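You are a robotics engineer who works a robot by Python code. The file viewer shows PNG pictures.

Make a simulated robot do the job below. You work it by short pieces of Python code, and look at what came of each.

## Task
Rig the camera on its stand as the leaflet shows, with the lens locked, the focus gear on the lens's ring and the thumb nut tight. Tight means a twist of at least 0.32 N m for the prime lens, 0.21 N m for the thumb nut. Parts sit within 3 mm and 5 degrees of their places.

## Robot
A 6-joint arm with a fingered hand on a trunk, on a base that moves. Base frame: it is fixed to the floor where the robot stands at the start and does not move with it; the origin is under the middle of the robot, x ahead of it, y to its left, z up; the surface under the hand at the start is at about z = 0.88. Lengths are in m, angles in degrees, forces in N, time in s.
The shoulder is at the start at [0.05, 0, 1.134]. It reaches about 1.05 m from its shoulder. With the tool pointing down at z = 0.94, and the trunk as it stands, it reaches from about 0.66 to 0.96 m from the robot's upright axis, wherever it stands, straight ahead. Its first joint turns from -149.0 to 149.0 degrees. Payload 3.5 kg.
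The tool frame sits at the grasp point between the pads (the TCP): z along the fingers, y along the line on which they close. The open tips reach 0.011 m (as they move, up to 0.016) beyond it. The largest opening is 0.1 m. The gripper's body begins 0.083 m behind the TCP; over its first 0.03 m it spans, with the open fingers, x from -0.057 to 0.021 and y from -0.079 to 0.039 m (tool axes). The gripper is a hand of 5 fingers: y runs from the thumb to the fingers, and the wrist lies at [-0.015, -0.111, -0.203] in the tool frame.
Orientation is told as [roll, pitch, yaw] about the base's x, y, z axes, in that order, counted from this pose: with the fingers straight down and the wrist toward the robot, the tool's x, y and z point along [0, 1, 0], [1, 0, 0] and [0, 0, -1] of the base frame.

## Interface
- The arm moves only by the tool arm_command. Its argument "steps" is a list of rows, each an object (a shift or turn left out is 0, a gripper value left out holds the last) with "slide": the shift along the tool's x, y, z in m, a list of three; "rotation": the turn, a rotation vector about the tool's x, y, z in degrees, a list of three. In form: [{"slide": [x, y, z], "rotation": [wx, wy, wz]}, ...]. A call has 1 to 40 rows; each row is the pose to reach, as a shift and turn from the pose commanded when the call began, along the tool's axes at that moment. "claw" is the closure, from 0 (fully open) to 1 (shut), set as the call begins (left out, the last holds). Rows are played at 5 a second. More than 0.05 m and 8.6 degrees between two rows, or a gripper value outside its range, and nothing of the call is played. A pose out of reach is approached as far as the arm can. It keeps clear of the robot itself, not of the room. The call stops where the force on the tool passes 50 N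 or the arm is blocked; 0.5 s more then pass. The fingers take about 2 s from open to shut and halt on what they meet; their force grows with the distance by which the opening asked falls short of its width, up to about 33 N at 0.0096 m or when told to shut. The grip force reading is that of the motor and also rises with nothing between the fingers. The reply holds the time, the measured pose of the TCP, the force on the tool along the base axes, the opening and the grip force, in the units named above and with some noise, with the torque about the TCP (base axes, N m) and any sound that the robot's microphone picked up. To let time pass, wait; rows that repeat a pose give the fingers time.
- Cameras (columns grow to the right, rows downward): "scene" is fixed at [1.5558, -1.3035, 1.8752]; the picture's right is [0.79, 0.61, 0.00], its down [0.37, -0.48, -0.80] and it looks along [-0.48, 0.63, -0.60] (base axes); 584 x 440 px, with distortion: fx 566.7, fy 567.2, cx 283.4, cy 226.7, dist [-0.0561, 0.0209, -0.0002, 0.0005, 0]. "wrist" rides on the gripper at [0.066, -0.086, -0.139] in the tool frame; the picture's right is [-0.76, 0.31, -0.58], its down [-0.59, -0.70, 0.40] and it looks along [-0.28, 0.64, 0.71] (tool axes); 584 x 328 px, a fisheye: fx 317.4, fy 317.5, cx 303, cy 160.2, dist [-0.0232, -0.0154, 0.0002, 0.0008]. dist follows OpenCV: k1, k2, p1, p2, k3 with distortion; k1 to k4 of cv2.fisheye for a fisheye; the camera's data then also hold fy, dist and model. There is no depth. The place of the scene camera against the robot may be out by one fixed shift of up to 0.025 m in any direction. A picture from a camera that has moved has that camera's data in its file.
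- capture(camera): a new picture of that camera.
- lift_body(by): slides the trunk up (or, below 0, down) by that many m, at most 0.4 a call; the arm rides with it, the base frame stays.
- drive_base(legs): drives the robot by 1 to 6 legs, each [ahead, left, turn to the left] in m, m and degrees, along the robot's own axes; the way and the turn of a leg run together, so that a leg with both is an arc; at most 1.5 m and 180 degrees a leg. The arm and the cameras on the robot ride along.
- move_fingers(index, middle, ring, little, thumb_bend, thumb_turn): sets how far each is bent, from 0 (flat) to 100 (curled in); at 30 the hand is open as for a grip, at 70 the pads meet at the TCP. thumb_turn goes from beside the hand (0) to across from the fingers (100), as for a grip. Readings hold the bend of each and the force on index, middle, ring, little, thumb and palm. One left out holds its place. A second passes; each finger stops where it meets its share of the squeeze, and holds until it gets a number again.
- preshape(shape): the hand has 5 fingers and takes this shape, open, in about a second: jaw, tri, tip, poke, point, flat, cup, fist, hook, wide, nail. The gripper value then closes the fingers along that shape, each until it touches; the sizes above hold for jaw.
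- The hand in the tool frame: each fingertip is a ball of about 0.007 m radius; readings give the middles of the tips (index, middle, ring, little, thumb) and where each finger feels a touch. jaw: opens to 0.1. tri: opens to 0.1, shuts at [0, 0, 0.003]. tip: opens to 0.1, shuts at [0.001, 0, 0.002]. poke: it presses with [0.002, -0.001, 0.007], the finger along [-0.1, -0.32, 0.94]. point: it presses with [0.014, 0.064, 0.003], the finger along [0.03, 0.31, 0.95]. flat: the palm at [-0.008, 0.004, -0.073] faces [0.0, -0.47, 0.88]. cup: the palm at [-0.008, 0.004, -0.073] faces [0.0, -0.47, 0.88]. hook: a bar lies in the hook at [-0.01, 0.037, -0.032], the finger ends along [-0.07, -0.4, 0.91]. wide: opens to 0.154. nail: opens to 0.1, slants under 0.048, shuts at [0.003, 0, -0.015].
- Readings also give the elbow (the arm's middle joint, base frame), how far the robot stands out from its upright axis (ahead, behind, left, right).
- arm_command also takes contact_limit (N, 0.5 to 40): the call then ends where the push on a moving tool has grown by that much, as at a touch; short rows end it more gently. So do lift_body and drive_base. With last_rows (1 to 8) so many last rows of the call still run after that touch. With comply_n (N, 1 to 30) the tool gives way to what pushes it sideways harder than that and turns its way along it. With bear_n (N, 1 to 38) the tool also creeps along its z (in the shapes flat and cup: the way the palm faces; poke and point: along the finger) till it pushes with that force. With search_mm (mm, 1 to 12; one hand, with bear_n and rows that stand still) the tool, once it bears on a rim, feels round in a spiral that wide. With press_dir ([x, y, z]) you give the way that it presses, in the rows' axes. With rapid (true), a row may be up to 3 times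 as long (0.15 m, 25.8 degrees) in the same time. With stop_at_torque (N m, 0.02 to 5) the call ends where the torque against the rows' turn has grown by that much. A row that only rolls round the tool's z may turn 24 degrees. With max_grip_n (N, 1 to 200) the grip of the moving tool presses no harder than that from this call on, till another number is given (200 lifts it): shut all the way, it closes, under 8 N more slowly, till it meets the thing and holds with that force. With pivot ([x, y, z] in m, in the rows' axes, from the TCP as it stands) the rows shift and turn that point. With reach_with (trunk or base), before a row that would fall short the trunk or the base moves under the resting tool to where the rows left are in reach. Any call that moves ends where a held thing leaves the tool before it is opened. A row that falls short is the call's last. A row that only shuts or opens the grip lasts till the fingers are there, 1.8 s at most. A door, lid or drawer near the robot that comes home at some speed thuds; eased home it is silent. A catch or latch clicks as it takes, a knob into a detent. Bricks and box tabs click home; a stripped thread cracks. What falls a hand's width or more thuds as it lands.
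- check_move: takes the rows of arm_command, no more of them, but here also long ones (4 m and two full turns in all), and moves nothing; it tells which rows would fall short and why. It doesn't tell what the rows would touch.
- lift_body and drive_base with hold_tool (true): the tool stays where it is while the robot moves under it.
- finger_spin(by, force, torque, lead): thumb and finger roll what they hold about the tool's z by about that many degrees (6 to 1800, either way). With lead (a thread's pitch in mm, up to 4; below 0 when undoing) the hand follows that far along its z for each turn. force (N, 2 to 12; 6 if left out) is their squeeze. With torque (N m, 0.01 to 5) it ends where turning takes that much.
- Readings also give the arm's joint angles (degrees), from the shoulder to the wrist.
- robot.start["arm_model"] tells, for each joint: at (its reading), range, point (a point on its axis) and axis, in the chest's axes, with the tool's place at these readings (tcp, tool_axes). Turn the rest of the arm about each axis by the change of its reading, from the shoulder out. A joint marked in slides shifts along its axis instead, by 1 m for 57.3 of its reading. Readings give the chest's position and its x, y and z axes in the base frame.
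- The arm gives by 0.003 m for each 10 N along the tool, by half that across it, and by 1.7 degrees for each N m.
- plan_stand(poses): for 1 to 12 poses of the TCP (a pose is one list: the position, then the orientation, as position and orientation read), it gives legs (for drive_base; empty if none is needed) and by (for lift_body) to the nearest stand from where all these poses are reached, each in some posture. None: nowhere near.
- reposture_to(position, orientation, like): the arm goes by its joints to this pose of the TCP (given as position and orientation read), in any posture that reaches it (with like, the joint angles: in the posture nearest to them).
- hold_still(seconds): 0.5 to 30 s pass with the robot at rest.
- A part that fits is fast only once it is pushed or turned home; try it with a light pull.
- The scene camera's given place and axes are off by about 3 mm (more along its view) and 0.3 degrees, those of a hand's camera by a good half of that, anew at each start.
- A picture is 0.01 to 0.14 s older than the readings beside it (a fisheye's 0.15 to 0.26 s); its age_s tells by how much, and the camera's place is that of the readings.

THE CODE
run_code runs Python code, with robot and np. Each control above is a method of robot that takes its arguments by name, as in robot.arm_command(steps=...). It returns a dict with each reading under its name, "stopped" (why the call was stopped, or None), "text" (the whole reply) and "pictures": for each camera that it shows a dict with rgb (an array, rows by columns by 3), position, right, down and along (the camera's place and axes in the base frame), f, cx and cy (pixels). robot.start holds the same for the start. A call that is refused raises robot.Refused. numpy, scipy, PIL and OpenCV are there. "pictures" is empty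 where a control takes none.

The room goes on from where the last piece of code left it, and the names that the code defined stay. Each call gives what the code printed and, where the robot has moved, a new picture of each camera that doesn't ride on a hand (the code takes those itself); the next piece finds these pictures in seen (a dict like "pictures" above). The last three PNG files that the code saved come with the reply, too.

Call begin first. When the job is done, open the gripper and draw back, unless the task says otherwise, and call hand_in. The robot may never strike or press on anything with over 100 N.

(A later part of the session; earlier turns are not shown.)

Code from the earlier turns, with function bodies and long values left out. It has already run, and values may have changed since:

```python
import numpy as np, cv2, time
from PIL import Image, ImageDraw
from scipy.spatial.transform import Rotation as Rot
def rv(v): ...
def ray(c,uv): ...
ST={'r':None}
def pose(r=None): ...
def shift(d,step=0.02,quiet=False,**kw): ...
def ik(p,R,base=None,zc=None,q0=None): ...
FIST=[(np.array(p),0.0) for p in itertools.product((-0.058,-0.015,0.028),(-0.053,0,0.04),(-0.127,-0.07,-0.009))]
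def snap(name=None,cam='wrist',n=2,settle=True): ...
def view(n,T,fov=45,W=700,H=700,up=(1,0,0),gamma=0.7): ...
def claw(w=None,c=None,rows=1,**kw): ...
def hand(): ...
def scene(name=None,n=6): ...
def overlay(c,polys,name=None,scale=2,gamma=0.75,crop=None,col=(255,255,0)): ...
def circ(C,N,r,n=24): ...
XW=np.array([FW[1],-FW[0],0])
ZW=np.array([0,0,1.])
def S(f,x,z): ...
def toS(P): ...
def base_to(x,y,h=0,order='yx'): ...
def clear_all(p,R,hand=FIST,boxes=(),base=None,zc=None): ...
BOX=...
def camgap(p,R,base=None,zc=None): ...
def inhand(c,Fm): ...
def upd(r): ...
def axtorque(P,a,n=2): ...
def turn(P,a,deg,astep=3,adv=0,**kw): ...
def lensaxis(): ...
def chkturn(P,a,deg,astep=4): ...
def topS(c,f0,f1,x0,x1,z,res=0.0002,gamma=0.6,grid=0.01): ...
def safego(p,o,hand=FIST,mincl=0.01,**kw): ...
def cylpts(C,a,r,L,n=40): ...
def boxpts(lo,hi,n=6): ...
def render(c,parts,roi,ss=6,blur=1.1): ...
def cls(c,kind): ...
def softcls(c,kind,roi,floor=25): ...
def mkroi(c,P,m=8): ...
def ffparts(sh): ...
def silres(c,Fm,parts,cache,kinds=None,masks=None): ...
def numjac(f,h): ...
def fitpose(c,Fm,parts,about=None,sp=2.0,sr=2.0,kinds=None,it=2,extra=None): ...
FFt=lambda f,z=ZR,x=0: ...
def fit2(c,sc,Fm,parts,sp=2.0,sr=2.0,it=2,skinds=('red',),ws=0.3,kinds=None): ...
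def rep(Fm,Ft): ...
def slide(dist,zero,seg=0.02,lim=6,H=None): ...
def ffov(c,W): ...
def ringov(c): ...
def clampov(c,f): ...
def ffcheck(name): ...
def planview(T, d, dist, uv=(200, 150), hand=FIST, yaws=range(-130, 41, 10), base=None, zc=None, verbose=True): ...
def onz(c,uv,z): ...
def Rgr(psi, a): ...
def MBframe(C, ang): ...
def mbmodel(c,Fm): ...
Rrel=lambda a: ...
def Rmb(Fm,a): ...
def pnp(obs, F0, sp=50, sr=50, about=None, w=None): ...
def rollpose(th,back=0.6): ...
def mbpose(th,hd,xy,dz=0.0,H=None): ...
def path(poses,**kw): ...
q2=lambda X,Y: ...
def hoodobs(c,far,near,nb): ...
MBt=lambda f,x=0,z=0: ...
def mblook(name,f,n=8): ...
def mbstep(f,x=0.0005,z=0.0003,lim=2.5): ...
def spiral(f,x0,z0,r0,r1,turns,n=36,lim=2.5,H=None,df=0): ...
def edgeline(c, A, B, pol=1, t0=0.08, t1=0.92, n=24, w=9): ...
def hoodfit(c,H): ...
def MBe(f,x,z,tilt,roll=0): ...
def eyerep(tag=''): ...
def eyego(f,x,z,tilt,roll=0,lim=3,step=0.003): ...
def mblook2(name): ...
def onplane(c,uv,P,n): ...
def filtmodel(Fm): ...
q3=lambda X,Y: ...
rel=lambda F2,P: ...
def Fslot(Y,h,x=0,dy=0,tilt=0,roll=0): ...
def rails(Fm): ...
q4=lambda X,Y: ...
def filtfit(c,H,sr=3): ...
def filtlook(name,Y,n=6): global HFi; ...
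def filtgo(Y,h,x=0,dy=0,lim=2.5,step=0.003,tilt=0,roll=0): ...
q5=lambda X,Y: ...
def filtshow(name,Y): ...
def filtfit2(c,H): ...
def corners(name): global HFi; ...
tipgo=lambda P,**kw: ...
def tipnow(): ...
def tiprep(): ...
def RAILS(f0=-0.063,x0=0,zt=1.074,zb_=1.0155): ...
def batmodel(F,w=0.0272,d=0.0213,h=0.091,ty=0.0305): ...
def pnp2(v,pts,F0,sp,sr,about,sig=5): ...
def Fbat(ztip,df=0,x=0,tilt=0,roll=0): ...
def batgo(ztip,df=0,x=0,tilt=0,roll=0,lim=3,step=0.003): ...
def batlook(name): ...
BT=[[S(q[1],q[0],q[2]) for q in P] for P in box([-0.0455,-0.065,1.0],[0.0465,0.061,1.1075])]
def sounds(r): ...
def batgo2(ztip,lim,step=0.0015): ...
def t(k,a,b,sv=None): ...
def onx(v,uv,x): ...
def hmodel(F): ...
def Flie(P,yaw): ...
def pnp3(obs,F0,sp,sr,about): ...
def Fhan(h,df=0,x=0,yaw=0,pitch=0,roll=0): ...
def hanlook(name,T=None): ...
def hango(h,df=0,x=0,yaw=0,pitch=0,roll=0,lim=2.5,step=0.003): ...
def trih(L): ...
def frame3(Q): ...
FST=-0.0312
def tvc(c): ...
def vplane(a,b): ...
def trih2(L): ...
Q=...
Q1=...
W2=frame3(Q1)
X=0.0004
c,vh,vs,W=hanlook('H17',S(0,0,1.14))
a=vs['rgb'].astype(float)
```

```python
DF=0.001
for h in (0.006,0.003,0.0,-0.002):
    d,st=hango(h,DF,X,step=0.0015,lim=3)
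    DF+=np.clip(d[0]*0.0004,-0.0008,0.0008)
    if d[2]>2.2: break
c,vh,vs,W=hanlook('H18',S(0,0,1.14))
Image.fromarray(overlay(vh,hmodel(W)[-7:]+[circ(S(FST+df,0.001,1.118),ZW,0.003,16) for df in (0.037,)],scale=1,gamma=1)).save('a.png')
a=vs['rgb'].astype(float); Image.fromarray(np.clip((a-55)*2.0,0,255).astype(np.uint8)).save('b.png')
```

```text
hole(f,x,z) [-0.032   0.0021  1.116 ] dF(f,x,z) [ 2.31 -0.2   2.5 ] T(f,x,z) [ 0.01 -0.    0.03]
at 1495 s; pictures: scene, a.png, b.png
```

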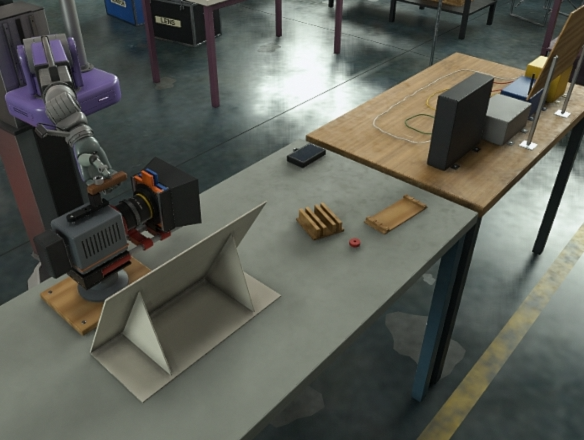

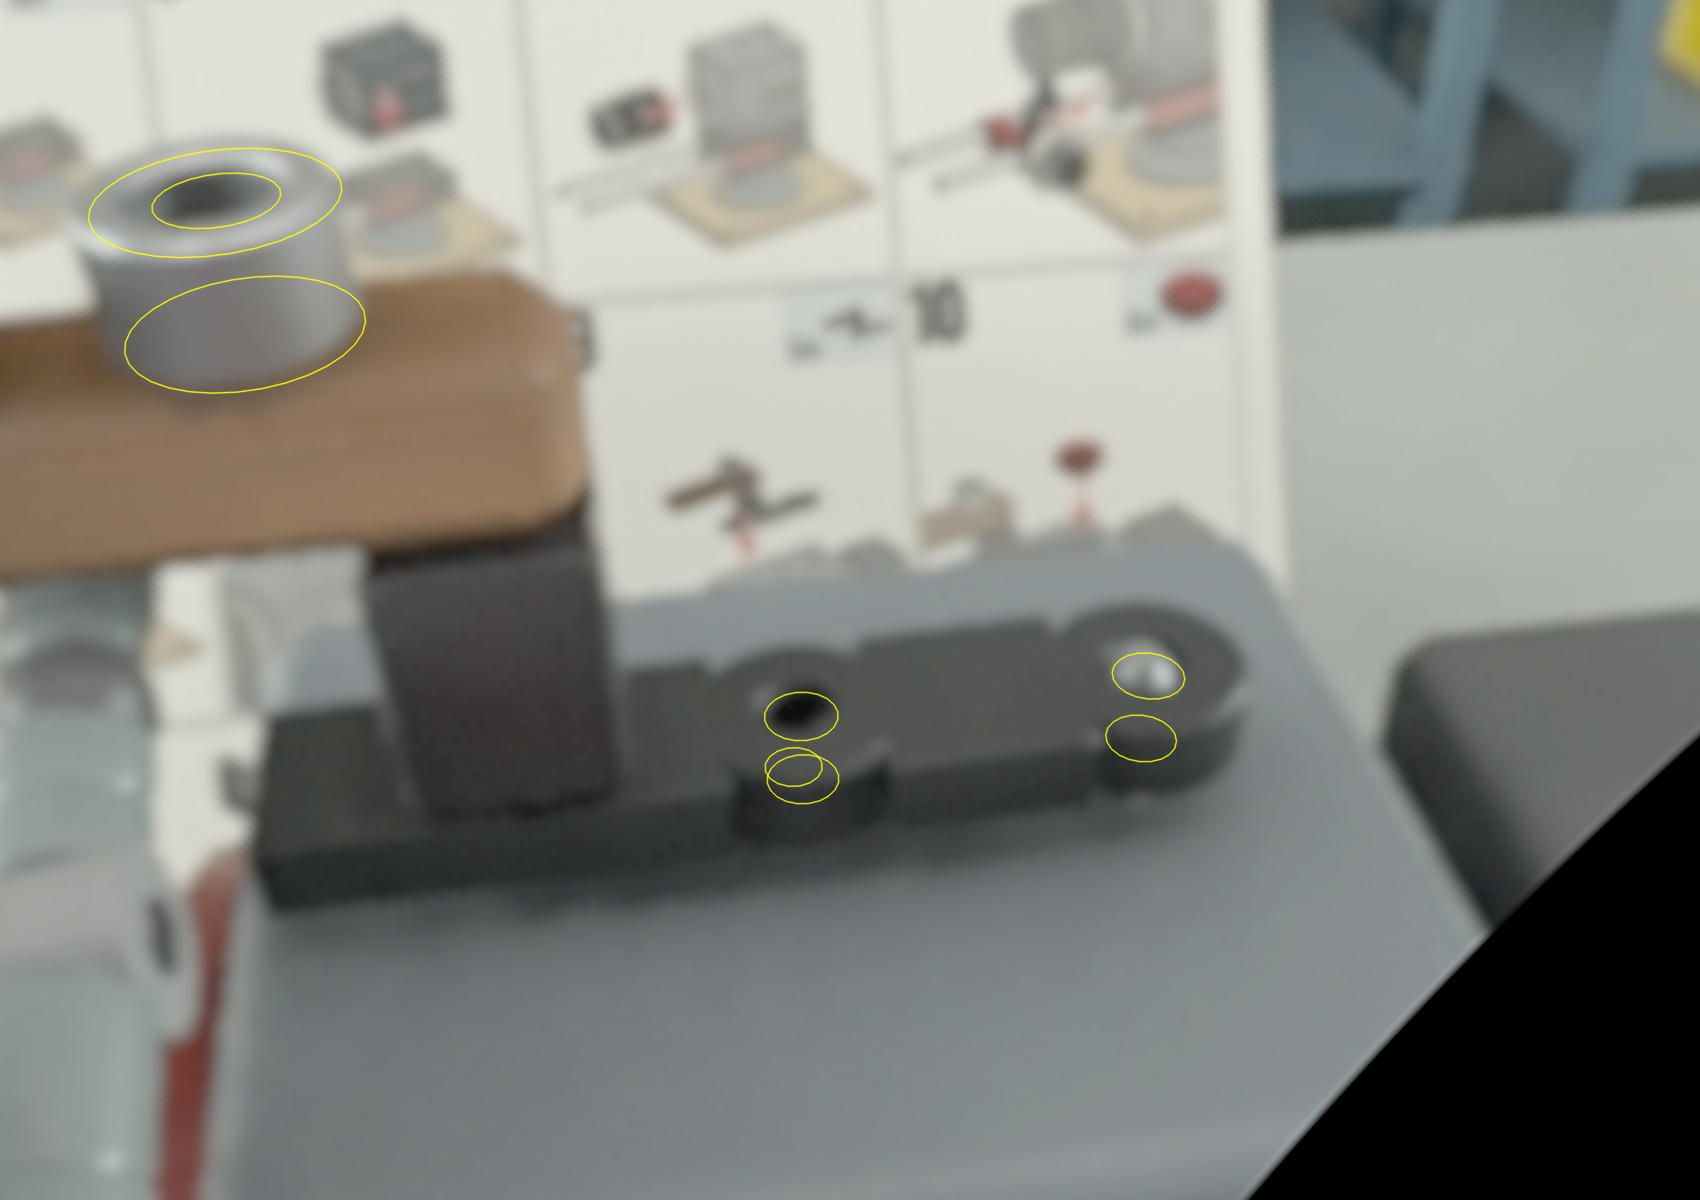

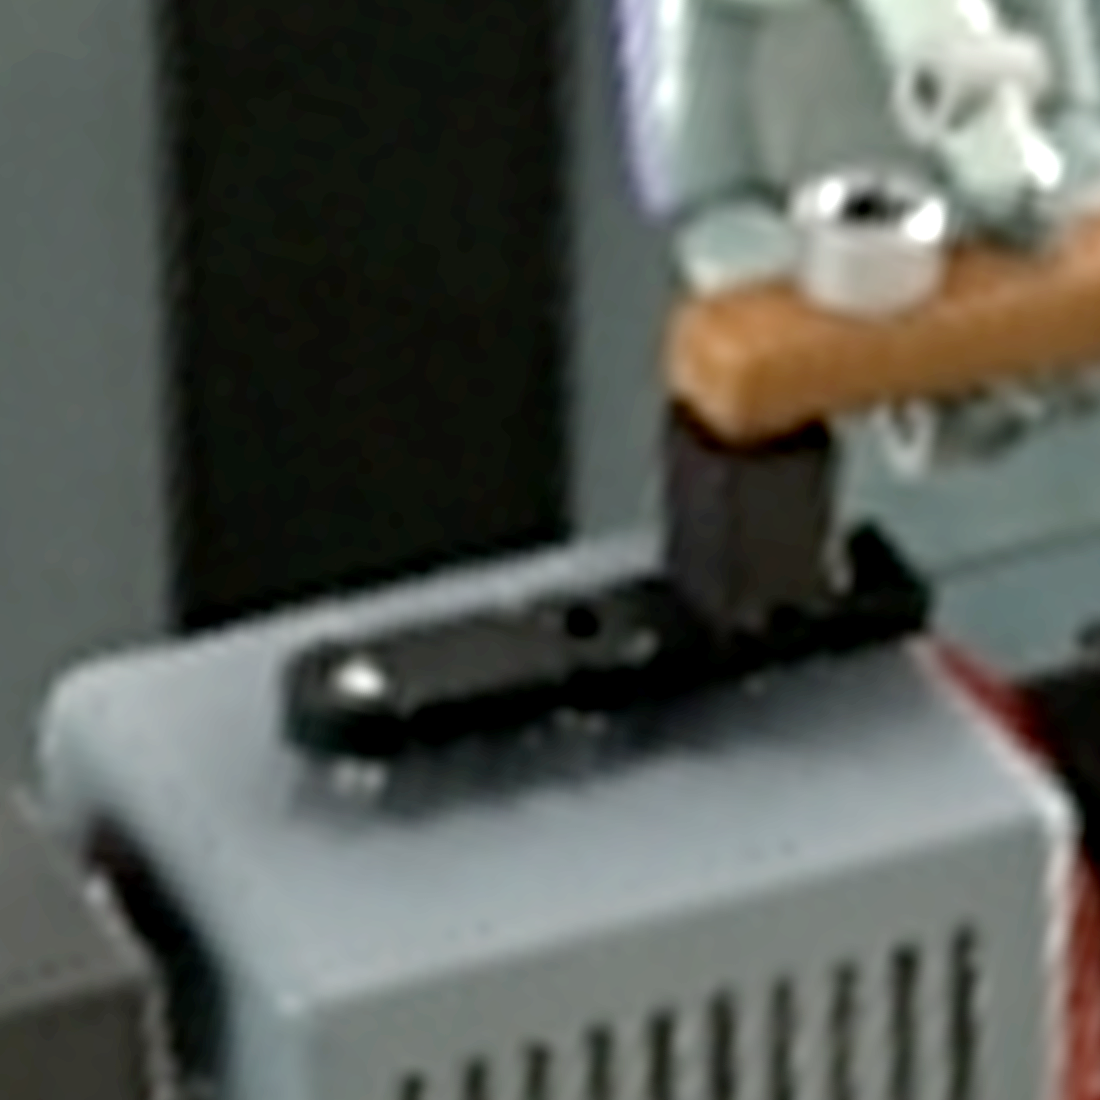

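```python
Q1=trih((('hs',(1146,664),(355,678)),('hp',(799,706),(583,622)),('sock',(203,194),(871,207))))
W2=frame3(Q1)
DF=0.0018
for yw in (0,1.5,3,1.5,0,-1.5,-3,-4.5):
    d,st=hango(0.007,DF,X,yaw=yw,step=0.0015,lim=4)
    if d[2]<0.35 and yw!=0: print('free at',yw); break
```

```text
hs [ -31.9    1.1 1126.6] [[2.8, 0.4], [2.0, -0.1]]
hp [   5.1    0.9 1126.3] [[-0.2, -0.0], [-0.1, 0.0]]
sock [  51.9    0.7 1186.6] [[-0.3, -0.1], [-0.1, 0.1]]
rot [-1.   0.1  0.3] stud hole underside [ -32.1    1.1 1117.8] pin hole [   4.9    0.9 1117.2]
hole(f,x,z) [-0.0293  0.0003  1.1112] dF(f,x,z) [-1.66  0.24 -0.3 ] T(f,x,z) [-0.01 -0.06  0.01] 
hole(f,x,z) [-0.0302  0.0016  1.1136] dF(f,x,z) [-4.02  0.79 -1.44] T(f,x,z) [ 0.01 -0.02 -0.01] 
free at 1.5
at 1497 s; pictures: scene
```

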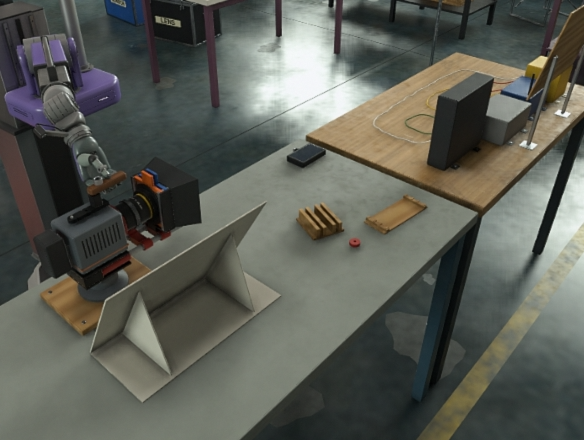

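```python
DF=0.0008
for h in (0.004,0.001,-0.0012,-0.003):
    d,st=hango(h,DF,X,step=0.0015,lim=4)
    DF+=np.clip(d[0]*0.0003,-0.0008,0.0008)
    if d[2]>2.2 and h<0.002: break
c,vh,vs,W=hanlook('H19',S(0,0,1.14))
Image.fromarray(overlay(vh,hmodel(Fhan(0,0,0.0005)),scale=1,gamma=1)).save('a.png')
a=vs['rgb'].astype(float); Image.fromarray(np.clip((a-55)*2.0,0,255).astype(np.uint8)).save('b.png')
```

```text
hole(f,x,z) [-0.0301  0.0017  1.1141] dF(f,x,z) [-2.55  0.33 -0.19] T(f,x,z) [ 0.01 -0.06 -0.04] 
hole(f,x,z) [-0.0302  0.0007  1.1085] dF(f,x,z) [1.12 0.5  3.98] T(f,x,z) [0.01 0.03 0.03]
at 1501 s; pictures: scene, a.png, b.png
```

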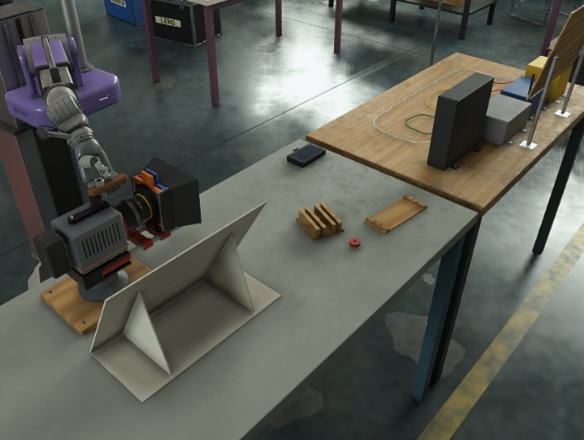

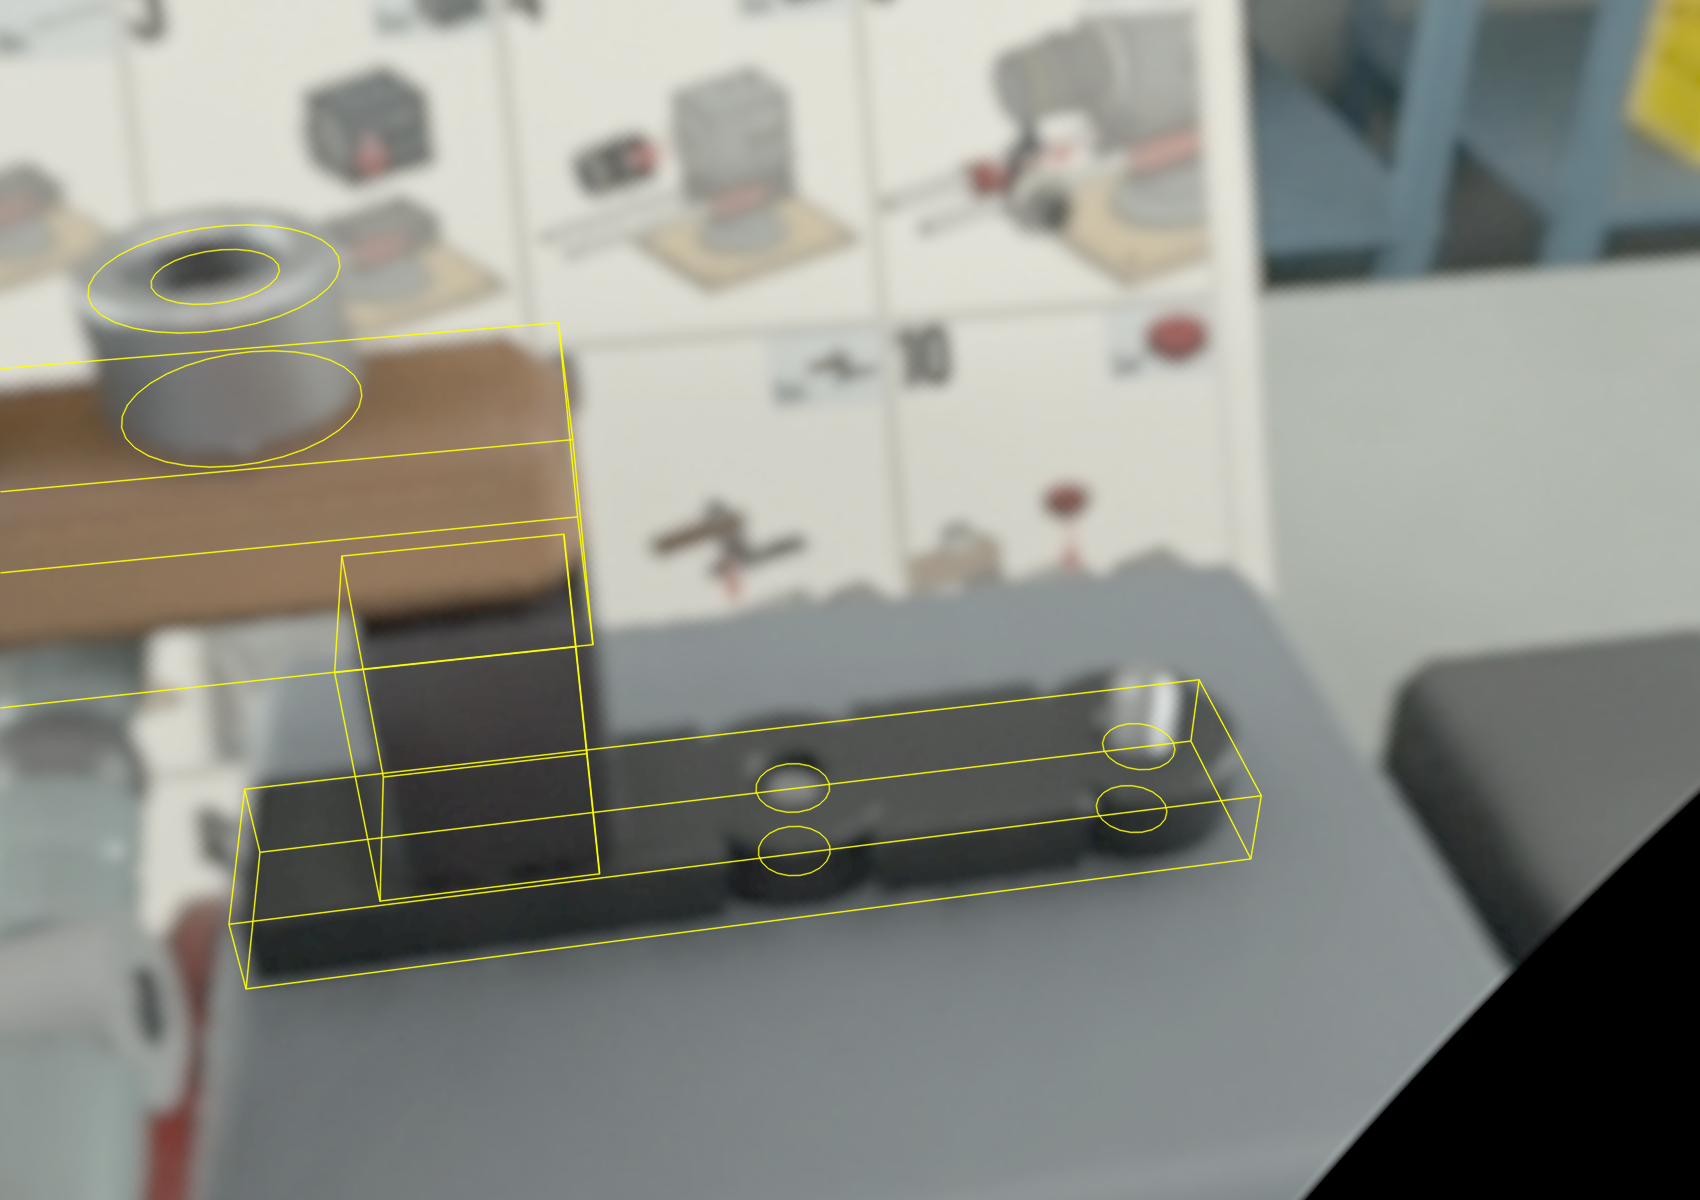

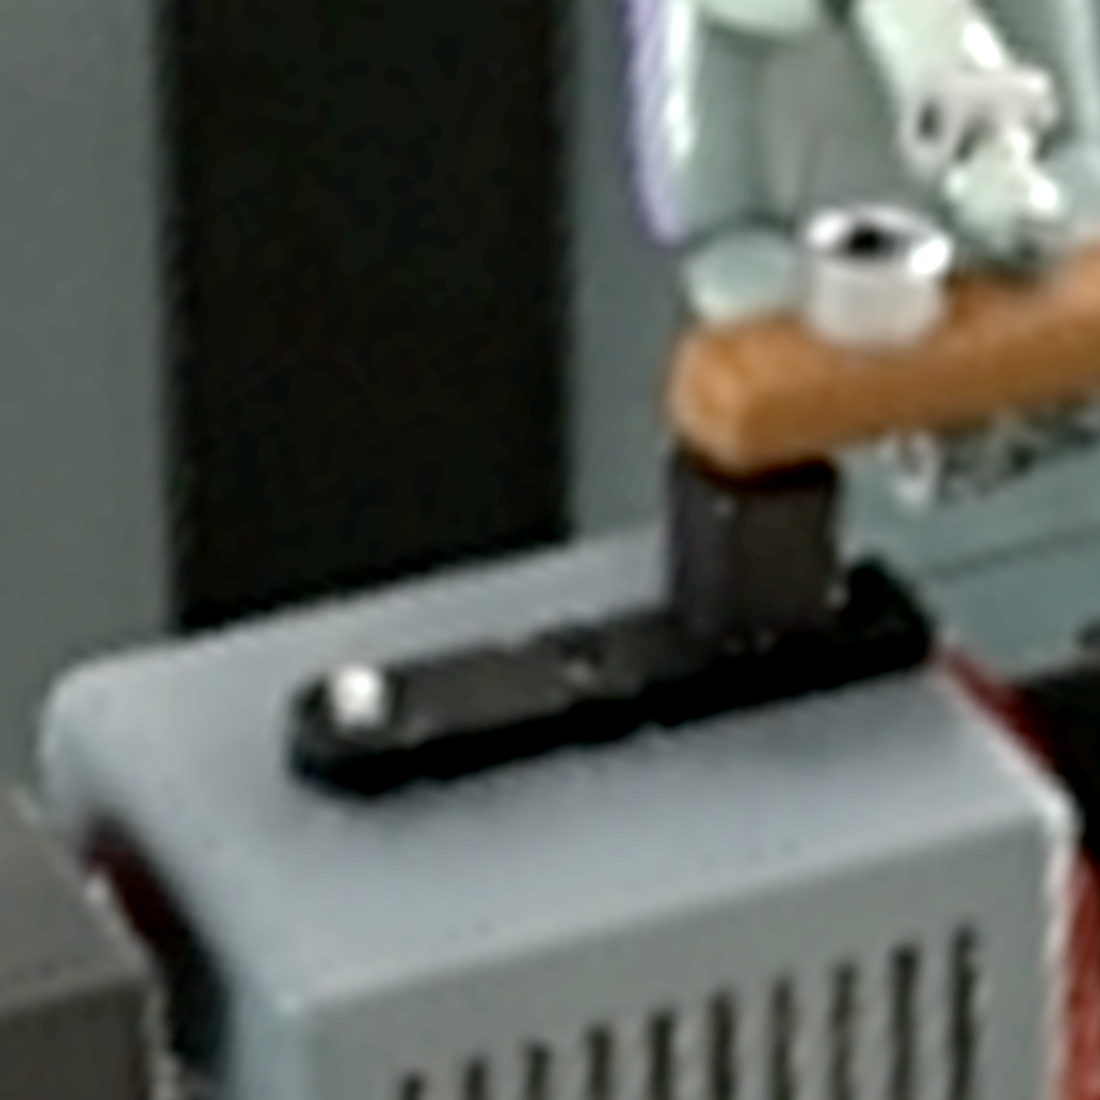

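```python
hango(0.002,DF,X,step=0.0015,lim=4)
claw(0.026,rows=2); claw(0.034,rows=2,max_grip_n=200); hand()
r=shift(-XW*0.02,step=0.004,contact_limit=2.5); r=shift(-XW*0.03,step=0.008,contact_limit=2.5)
c=snap('H20',n=6); s=scene('sH20',n=8)
T=S(0.02,0,1.13); vh=view(c,T,fov=48,W=1700,H=1200,up=(0,0,1),gamma=0.5); vs=view(s,T,fov=8,W=1100,H=1100,up=(0,0,1),gamma=0.5)
Image.fromarray(overlay(vh,hmodel(Fhan(0,0,0.0005))+BT,scale=1,gamma=1)).save('a.png'); Image.fromarray(overlay(vs,hmodel(Fhan(0,0,0.0005))+BT,scale=1,gamma=1)).save('b.png')
```

```text
hole(f,x,z) [-0.03    0.0017  1.1078] dF(f,x,z) [0.13 0.23 3.01] T(f,x,z) [ 0.03 -0.02  0.01] 
t 1503.9 p [0.5683, -0.6824, 1.1549] o [98.7, 85.0, -87.5] F [0.11, -0.18, 0.17] T [0.02, -0.02, 0.04] w 0.0258 ff 0.3 
t 1504.9 p [0.5683, -0.6824, 1.1548] o [98.6, 85.0, -87.5] F [-0.01, 0.19, -0.08] T [0.03, 0.03, 0.01] w 0.0314 ff 0.0 
bend [56.0, 56.0, 57.0, 57.0, 57.0, 100.0] ff [0.0, 0.0, 0.0, 0.0, 0.1, 0.0] tips [[0.0064, 0.024, 0.0043], [-0.0108, 0.0239, 0.0045], [-0.026, 0.0245, 0.0001], [-0.0435, 0.0264, -0.0115], [-0.0004, -0.0244, 0.0039]] {}
t 1507.1 p [0.5476, -0.6808, 1.1542] o [98.6, 84.9, -87.5] F [-0.3, 0.1, -0.2] T [0.01, 0.0, 0.03] w 0.0314 ff 0.0 
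t 1508.7 p [0.518, -0.6796, 1.1542] o [98.6, 84.9, -87.5] F [0.0, 0.5, 0.2] T [0.02, -0.01, -0.03] w 0.0314 ff 0.2
at 1509 s; pictures: scene, a.png, b.png
```

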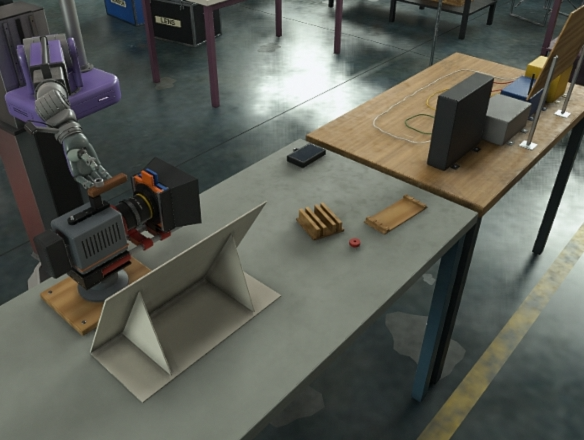

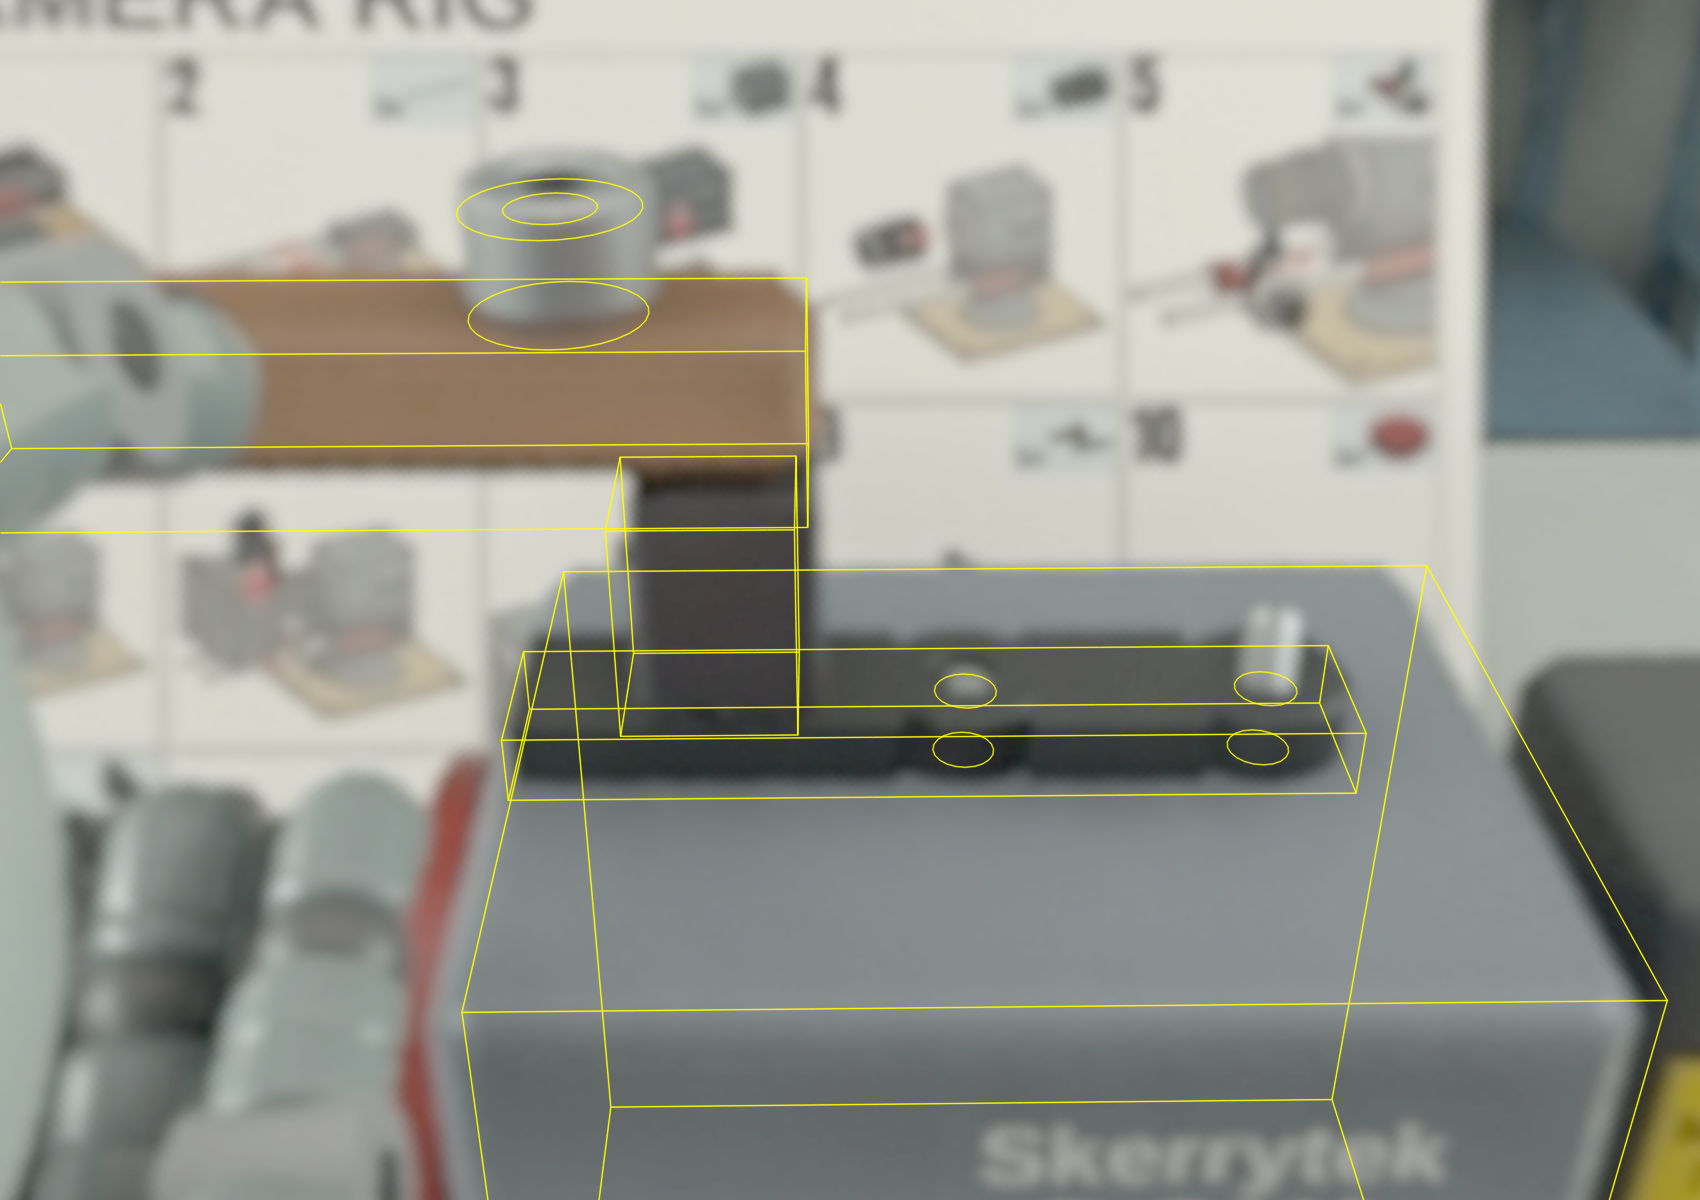

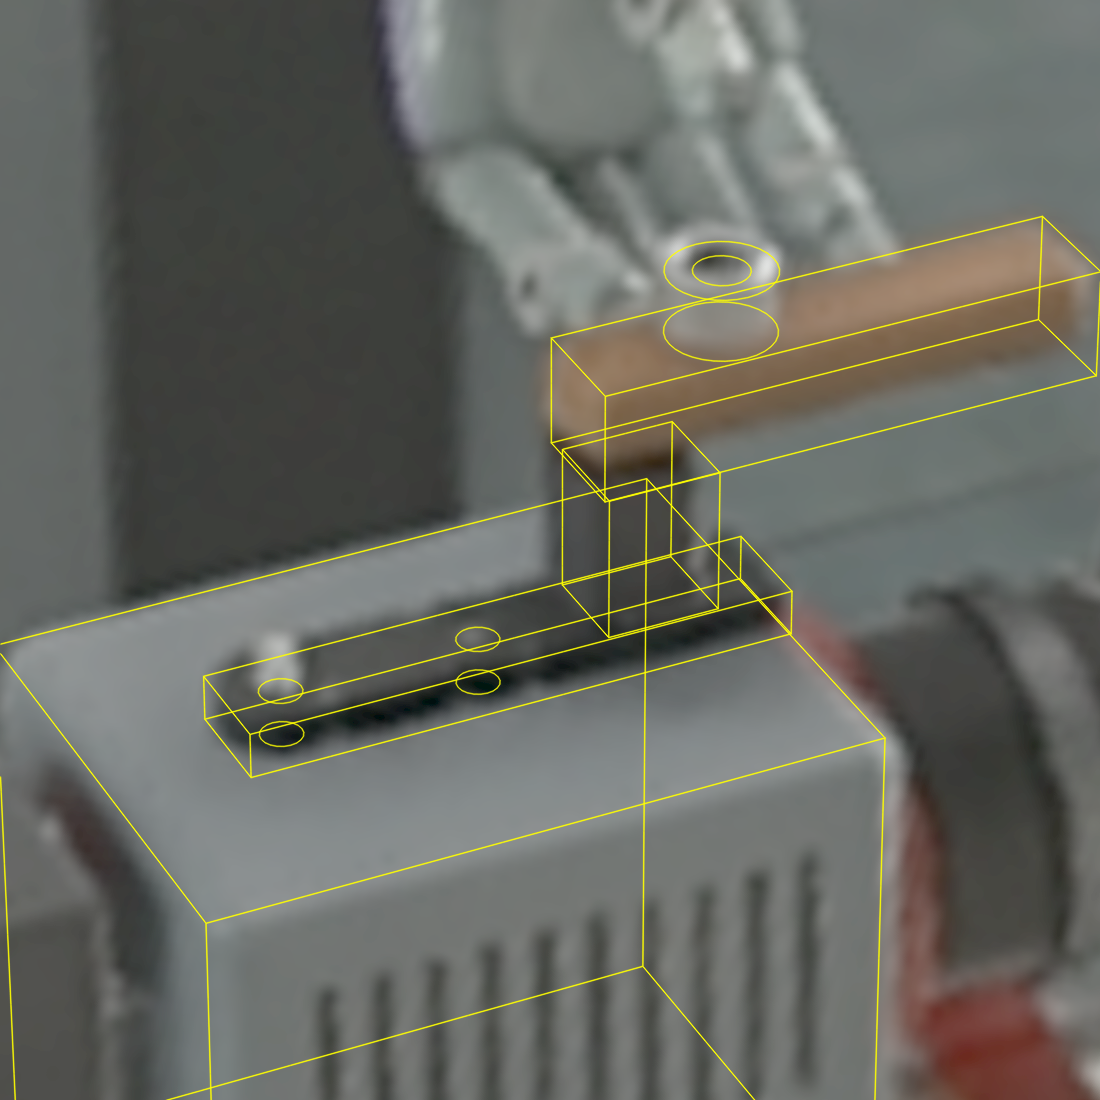

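```python
shift(-XW*0.04,step=0.015); shift([0,0,0.1],step=0.025)
upd(robot.preshape(shape='fist'))
BOX.pop('handle',None); BOX['handle']=([0.55,-0.81,1.1],[0.59,-0.635,1.185])
p=pose()[0]; safego([0.47,-0.62,1.27],[0,0,-90],astep=6)
safego([0.47,-0.62,1.27],[0,0,-10])
base_to(-0.25,-0.62,0,'yx')
T=S(0.0,0,1.115)
for d in ([1,-0.07,-0.03],[1,-0.07,-0.1],[1,0.1,-0.1],[1,-0.3,-0.05]):
    for dist in (0.24,0.27,0.3):
        print(d,dist,end=' '); pv=planview(T,d,dist)
        if pv is not None: break
    if pv is not None: break
```

```text
t 1510.3 p [0.4777, -0.6767, 1.1553] o [98.8, 84.9, -87.2] F [0.4, 0.0, 0.9] T [0.02, -0.04, 0.0] w 0.0314 ff 0.1 
t 1511.6 p [0.479, -0.6772, 1.2564] o [97.3, 84.9, -88.8] F [-0.7, -0.3, 0.8] T [0.0, -0.01, -0.02] w 0.0314 ff 0.1 
t 1517.9 p [0.4701, -0.6189, 1.2674] o [0.0, -0.1, -89.9] F [-0.2, -0.6, 0.2] T [0.0, -0.02, 0.0] w 0.0 ff 0.0 
t 1521.1 p [0.4693, -0.6214, 1.2695] o [-0.5, 0.1, -10.1] F [-0.4, -0.9, -0.3] T [-0.06, -0.01, 0.01] w 0.0 ff 0.1 
t 1523.6 p [0.4629, -0.9108, 1.2708] o [-0.4, 0.1, -10.2] F [0.4, 0.0, -0.2] T [0.01, 0.01, -0.03] w 0.0 ff 0.1 
base [-0.2503, -0.6251, 0.1]
[1, -0.07, -0.03] 0.24 [ 0.488 -0.81   1.149] [-45. -46.  33.] mincl ('rig', 0.03) [  21.    87.5    0.     0.7  102.7  -20.3 -132.6] 115.2
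at 1524 s; pictures: scene
```

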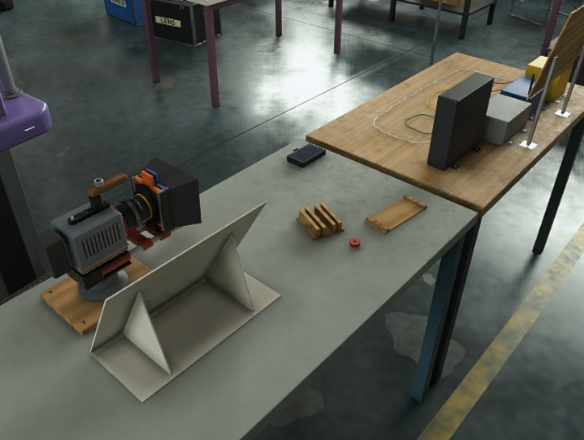

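```python
p0,Ra=pose(); w=Rot.from_matrix(Ra.T@pv[1]).as_rotvec(degrees=True); q0=np.array(ST['r']['joint angles'])
pm=pv[0]+[0.0,0,0.07]
for f in np.linspace(0,1,7):
    R=Ra@rv(w*f); p=p0+(pm-p0)*f; q,ok=ik(p,R,q0=q0); q0=q
    print(round(f,2),q,ok,camgap(p,R),min(clear_all(p,R,FIST,BOX).items(),key=lambda t:t[1]))
```

```text
0.0 [ 26.8 114.    0.   11.3   9.6 -78.4 -15.5] True 75.2 ('handle', 0.131)
0.17 [ 25.5 113.    0.    8.8  10.9 -67.9 -20.3] True 79.7 ('handle', 0.116)
0.33 [ 24.3 111.1   0.    6.5  13.2 -56.9 -26.2] True 85.0 ('handle', 0.102)
0.5 [ 23.3 108.4   0.    4.4  17.6 -45.4 -34.2] True 90.9 ('handle', 0.091)
0.67 [ 22.4 104.9   0.    2.7  26.4 -34.  -46.6] True 97.3 ('handle', 0.083)
0.83 [ 21.6 100.5   0.    1.5  45.1 -24.1 -69.3] True 104.1 ('handle', 0.076)
1.0 [  21.    95.7    0.     0.8   80.4  -20.1 -108.9] True 110.6 ('handle', 0.069)
at 1524 s; pictures: none, as the robot has not moved
```

```python
safego(pm,pv[1],astep=4); safego(pv[0]+[-0.003,0,0.001],pv[1],step=0.008,astep=3,contact_limit=4)
c=snap('H21',n=8); print(toS(c['position']))
vh=view(c,S(0.01,0,1.125),fov=36,W=1700,H=1000,up=(0,0,1),gamma=0.6); Image.fromarray(vh['rgb']).save('a.png')
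for k,uv in (): pass
```

```text
t 1527.5 p [0.4858, -0.8109, 1.2187] o [-45.4, -45.7, 33.4] F [0.4, -0.7, -0.2] T [0.03, -0.02, -0.01] w 0.0 ff 0.2 
t 1530.6 p [0.4854, -0.811, 1.1499] o [-45.3, -45.8, 33.4] F [-0.1, -0.3, -0.4] T [0.0, -0.01, 0.01] w 0.0 ff 0.0 
[-0.0009 -0.2432  1.1228]
at 1531 s; pictures: scene, a.png
```

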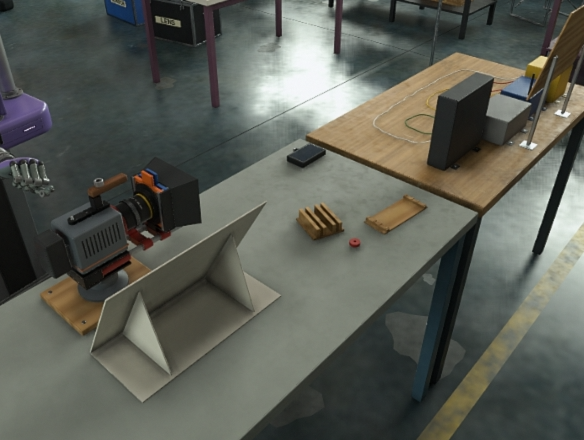

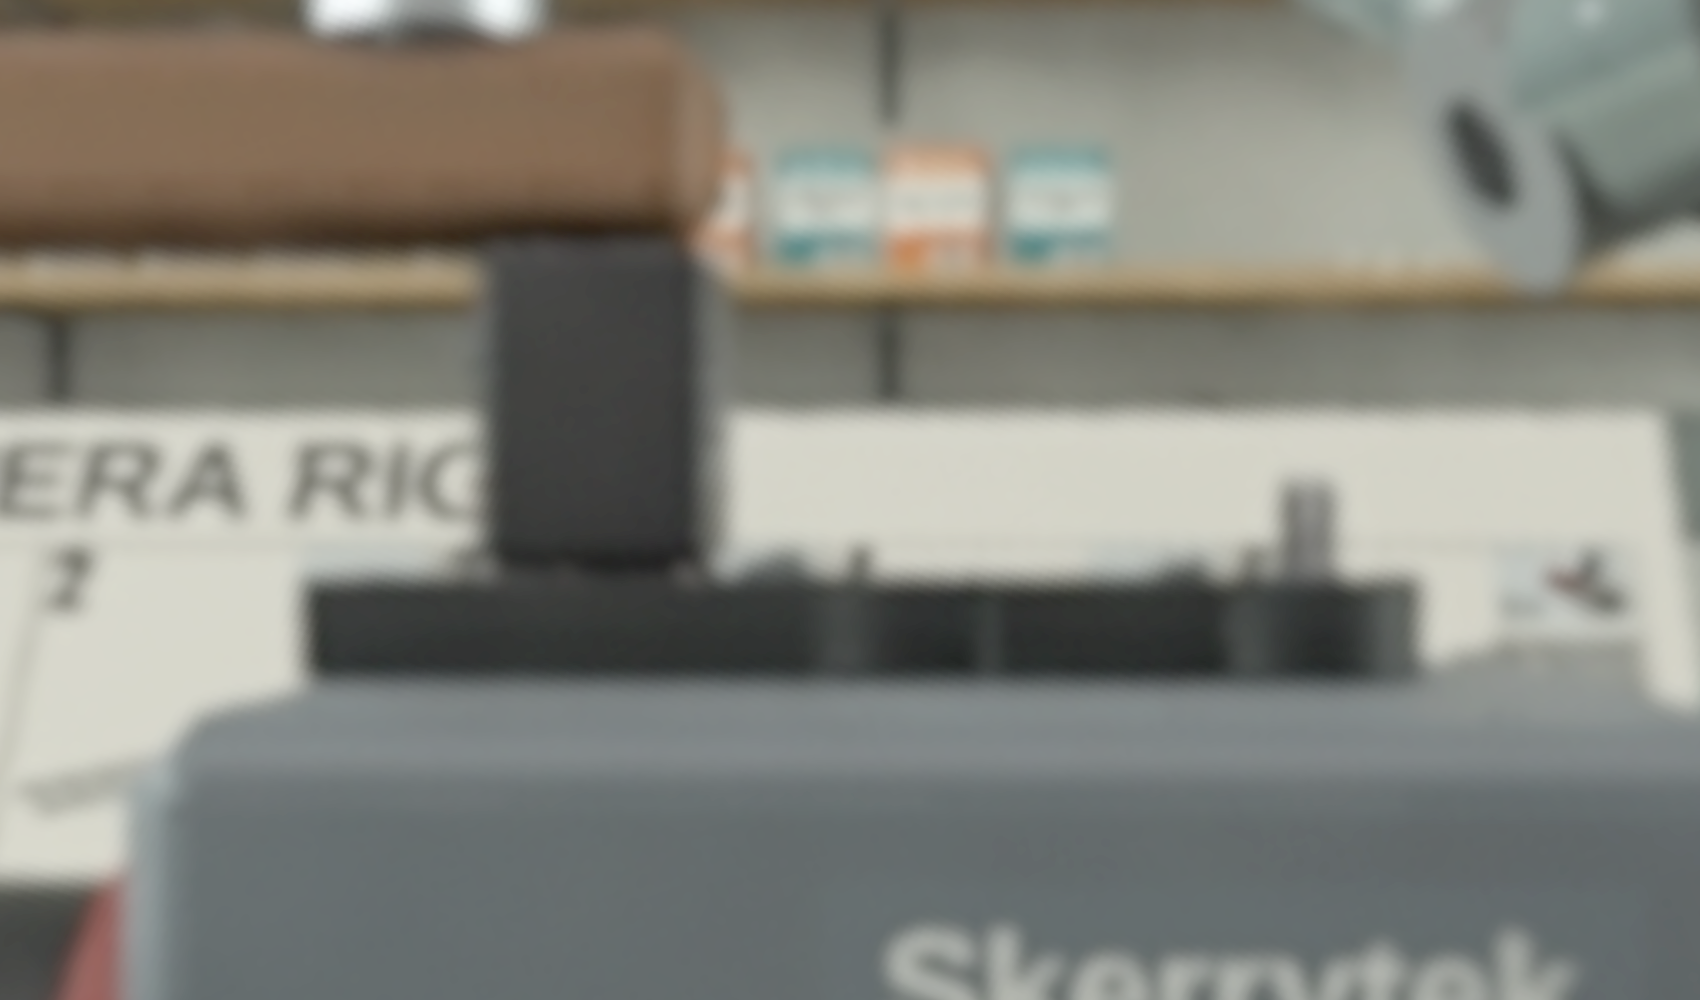

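```python
def onSx(v,uv,x):
    d=ray(v,uv); t_=((S(0,x,0)-v['position'])@XW)/(d@XW); return toS(v['position']+d*t_)
for k,uv,x in (('stud top',(1308,478),0.001),('stud at plate',(1308,580),0.001),('plate bottom',(1100,680),-0.009),('plate top',(1100,586),-0.009),('post rear',(725,450),0.001),('grip top',(200,35),0.001),('sockL',(305,15),0.001),('sockR',(550,15),0.001)): print(k,(onSx(vh,uv,x)*1000).round(1))
safego(pm,pv[1],step=0.015); safego([0.47,-0.80,1.28],[0,0,0],astep=4)
base_to(-0.2,-0.18,0,'yx'); base_to(0.2,-0.18,0,'yx')
TN=np.array([0.970,-0.230,0.889]); PV={}
for k,d in enumerate(([0,-0.2,-1],[0.2,-1,-0.5],[0.3,-1,-0.25],[1,-0.3,-0.5])):
  for dist in (0.2,0.22,0.245,0.27):
    pv=planview(TN,d,dist)
    if pv is not None: PV[k]=pv; print(k,dist); break
```

```text
stud top [ -32.5    1.  1127. ]
stud at plate [ -32.5    1.  1117.5]
plate bottom [ -12.8   -9.  1108.8]
plate top [ -12.8   -9.  1117.2]
post rear [  21.7    1.  1129.7]
grip top [  71.6    1.  1169. ]
sockL [  61.5    1.  1170.8]
sockR [  38.3    1.  1170.6]
t 1532.6 p [0.4878, -0.8091, 1.2184] o [-45.1, -45.6, 33.4] F [-0.3, 0.5, -0.2] T [0.01, 0.01, 0.02] w 0.0 ff 0.1 
t 1536.3 p [0.4712, -0.8003, 1.2795] o [-0.1, 0.0, -0.1] F [0.2, 0.1, 0.1] T [-0.03, -0.03, 0.0] w 0.0 ff 0.2 
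t 1539.9 p [0.5243, -0.3629, 1.2789] o [-0.1, 0.0, -0.2] F [0.2, 0.2, 0.0] T [0.0, -0.02, -0.01] w 0.0 ff 0.2 
base [-0.1954, -0.184, -0.0]
t 1542.6 p [0.9179, -0.3632, 1.2798] o [-0.1, -0.1, -0.2] F [0.3, 0.3, 0.0] T [0.02, 0.04, 0.03] w 0.0 ff 0.0 
base [0.1994, -0.1841, 0.0]
[ 0.962 -0.285  0.936] [-12.  30. -13.] mincl ('table', 0.038) [  5.8  87.4   0.   14.3 -10.9 -81.7   1.7] 85.7
0 0.2
[ 0.978 -0.225  0.961] [-71.  21. -16.] mincl ('filt', 0.037) [-12.8  80.4   0.   14.6 -63.5 -82.4   0.8] 84.6
1 0.2
none
none
[ 0.956 -0.168  0.97 ] [-80.  11. -14.] mincl ('table', 0.03) [-19.5  77.1   0.   13.6 -76.5 -84.9   9.2] 89.6
2 0.245
none
none
[ 0.918 -0.241  0.977] [-56.  -4.  35.] mincl ('filt', 0.03) [ -1.   78.    0.    0.7 -42.9 -17.1 -18.1] 117.9
3 0.245
at 1543 s; pictures: scene
```

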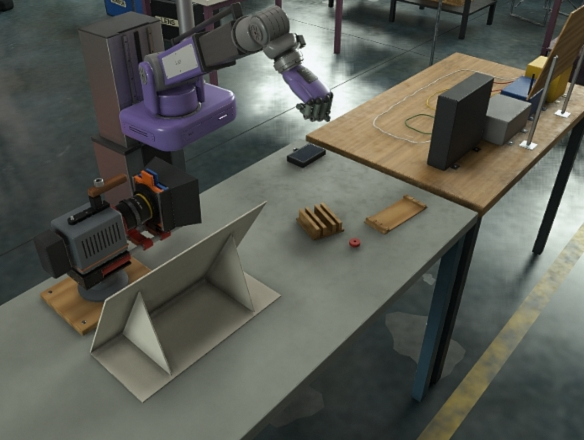

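```python
BOX['cradle']=([0.93,-0.14,0.8],[1.05,0.06,0.905])
print(clear_all(*PV[1],FIST,BOX))
VN={}
safego([0.96,-0.29,1.08],[-8,15,-10]); safego(PV[0][0]+[0,0,0.005],PV[0][1],step=0.015)
c=snap('T0',n=8); VN[0]=view(c,TN,fov=18,W=880,H=880,up=(0,-1,0),gamma=0.6)
safego(PV[0][0]+[0,0.02,0.09],PV[0][1]); safego(PV[1][0]+[0,0,0.06],PV[1][1]); safego(PV[1][0]+[0,0,0.003],PV[1][1],step=0.012,contact_limit=4)
c=snap('T1',n=8); VN[1]=view(c,TN,fov=18,W=880,H=880,up=(0,0,1),gamma=0.6)
Image.fromarray(np.hstack([VN[0]['rgb'],VN[1]['rgb']])).save('a.png')
```

```text
{'leaf': 0.292, 'table': 0.045, 'filt': 0.037, 'matte': 0.295, 'mon': 0.185, 'rig': 0.4, 'rods': 0.318, 'monitor': 0.171, 'ffr': 0.418, 'handle': 0.445, 'cradle': 0.036}
t 1544.8 p [0.9604, -0.2905, 1.077] o [-8.2, 15.1, -9.8] F [-0.1, 0.8, -0.8] T [0.03, 0.04, 0.01] w 0.0 ff 0.0 
t 1547.1 p [0.961, -0.2843, 0.9429] o [-12.4, 30.2, -13.7] F [0.1, -0.3, 0.1] T [-0.02, -0.01, -0.02] w 0.0 ff 0.0 
t 1548.8 p [0.9618, -0.2654, 1.0254] o [-12.1, 30.6, -13.1] F [-0.1, 0.0, 0.6] T [0.0, 0.0, 0.02] w 0.0 ff 0.1 
t 1551.8 p [0.9815, -0.2273, 1.0234] o [-70.9, 20.3, -15.8] F [-0.5, 0.8, -0.2] T [0.03, 0.0, 0.02] w 0.0 ff 0.1 
t 1554.5 p [0.9776, -0.2238, 0.9638] o [-70.7, 20.7, -15.2] F [0.0, 0.4, 0.1] T [0.0, 0.0, -0.02] w 0.0 ff 0.0
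at 1555 s; pictures: scene, a.png
```

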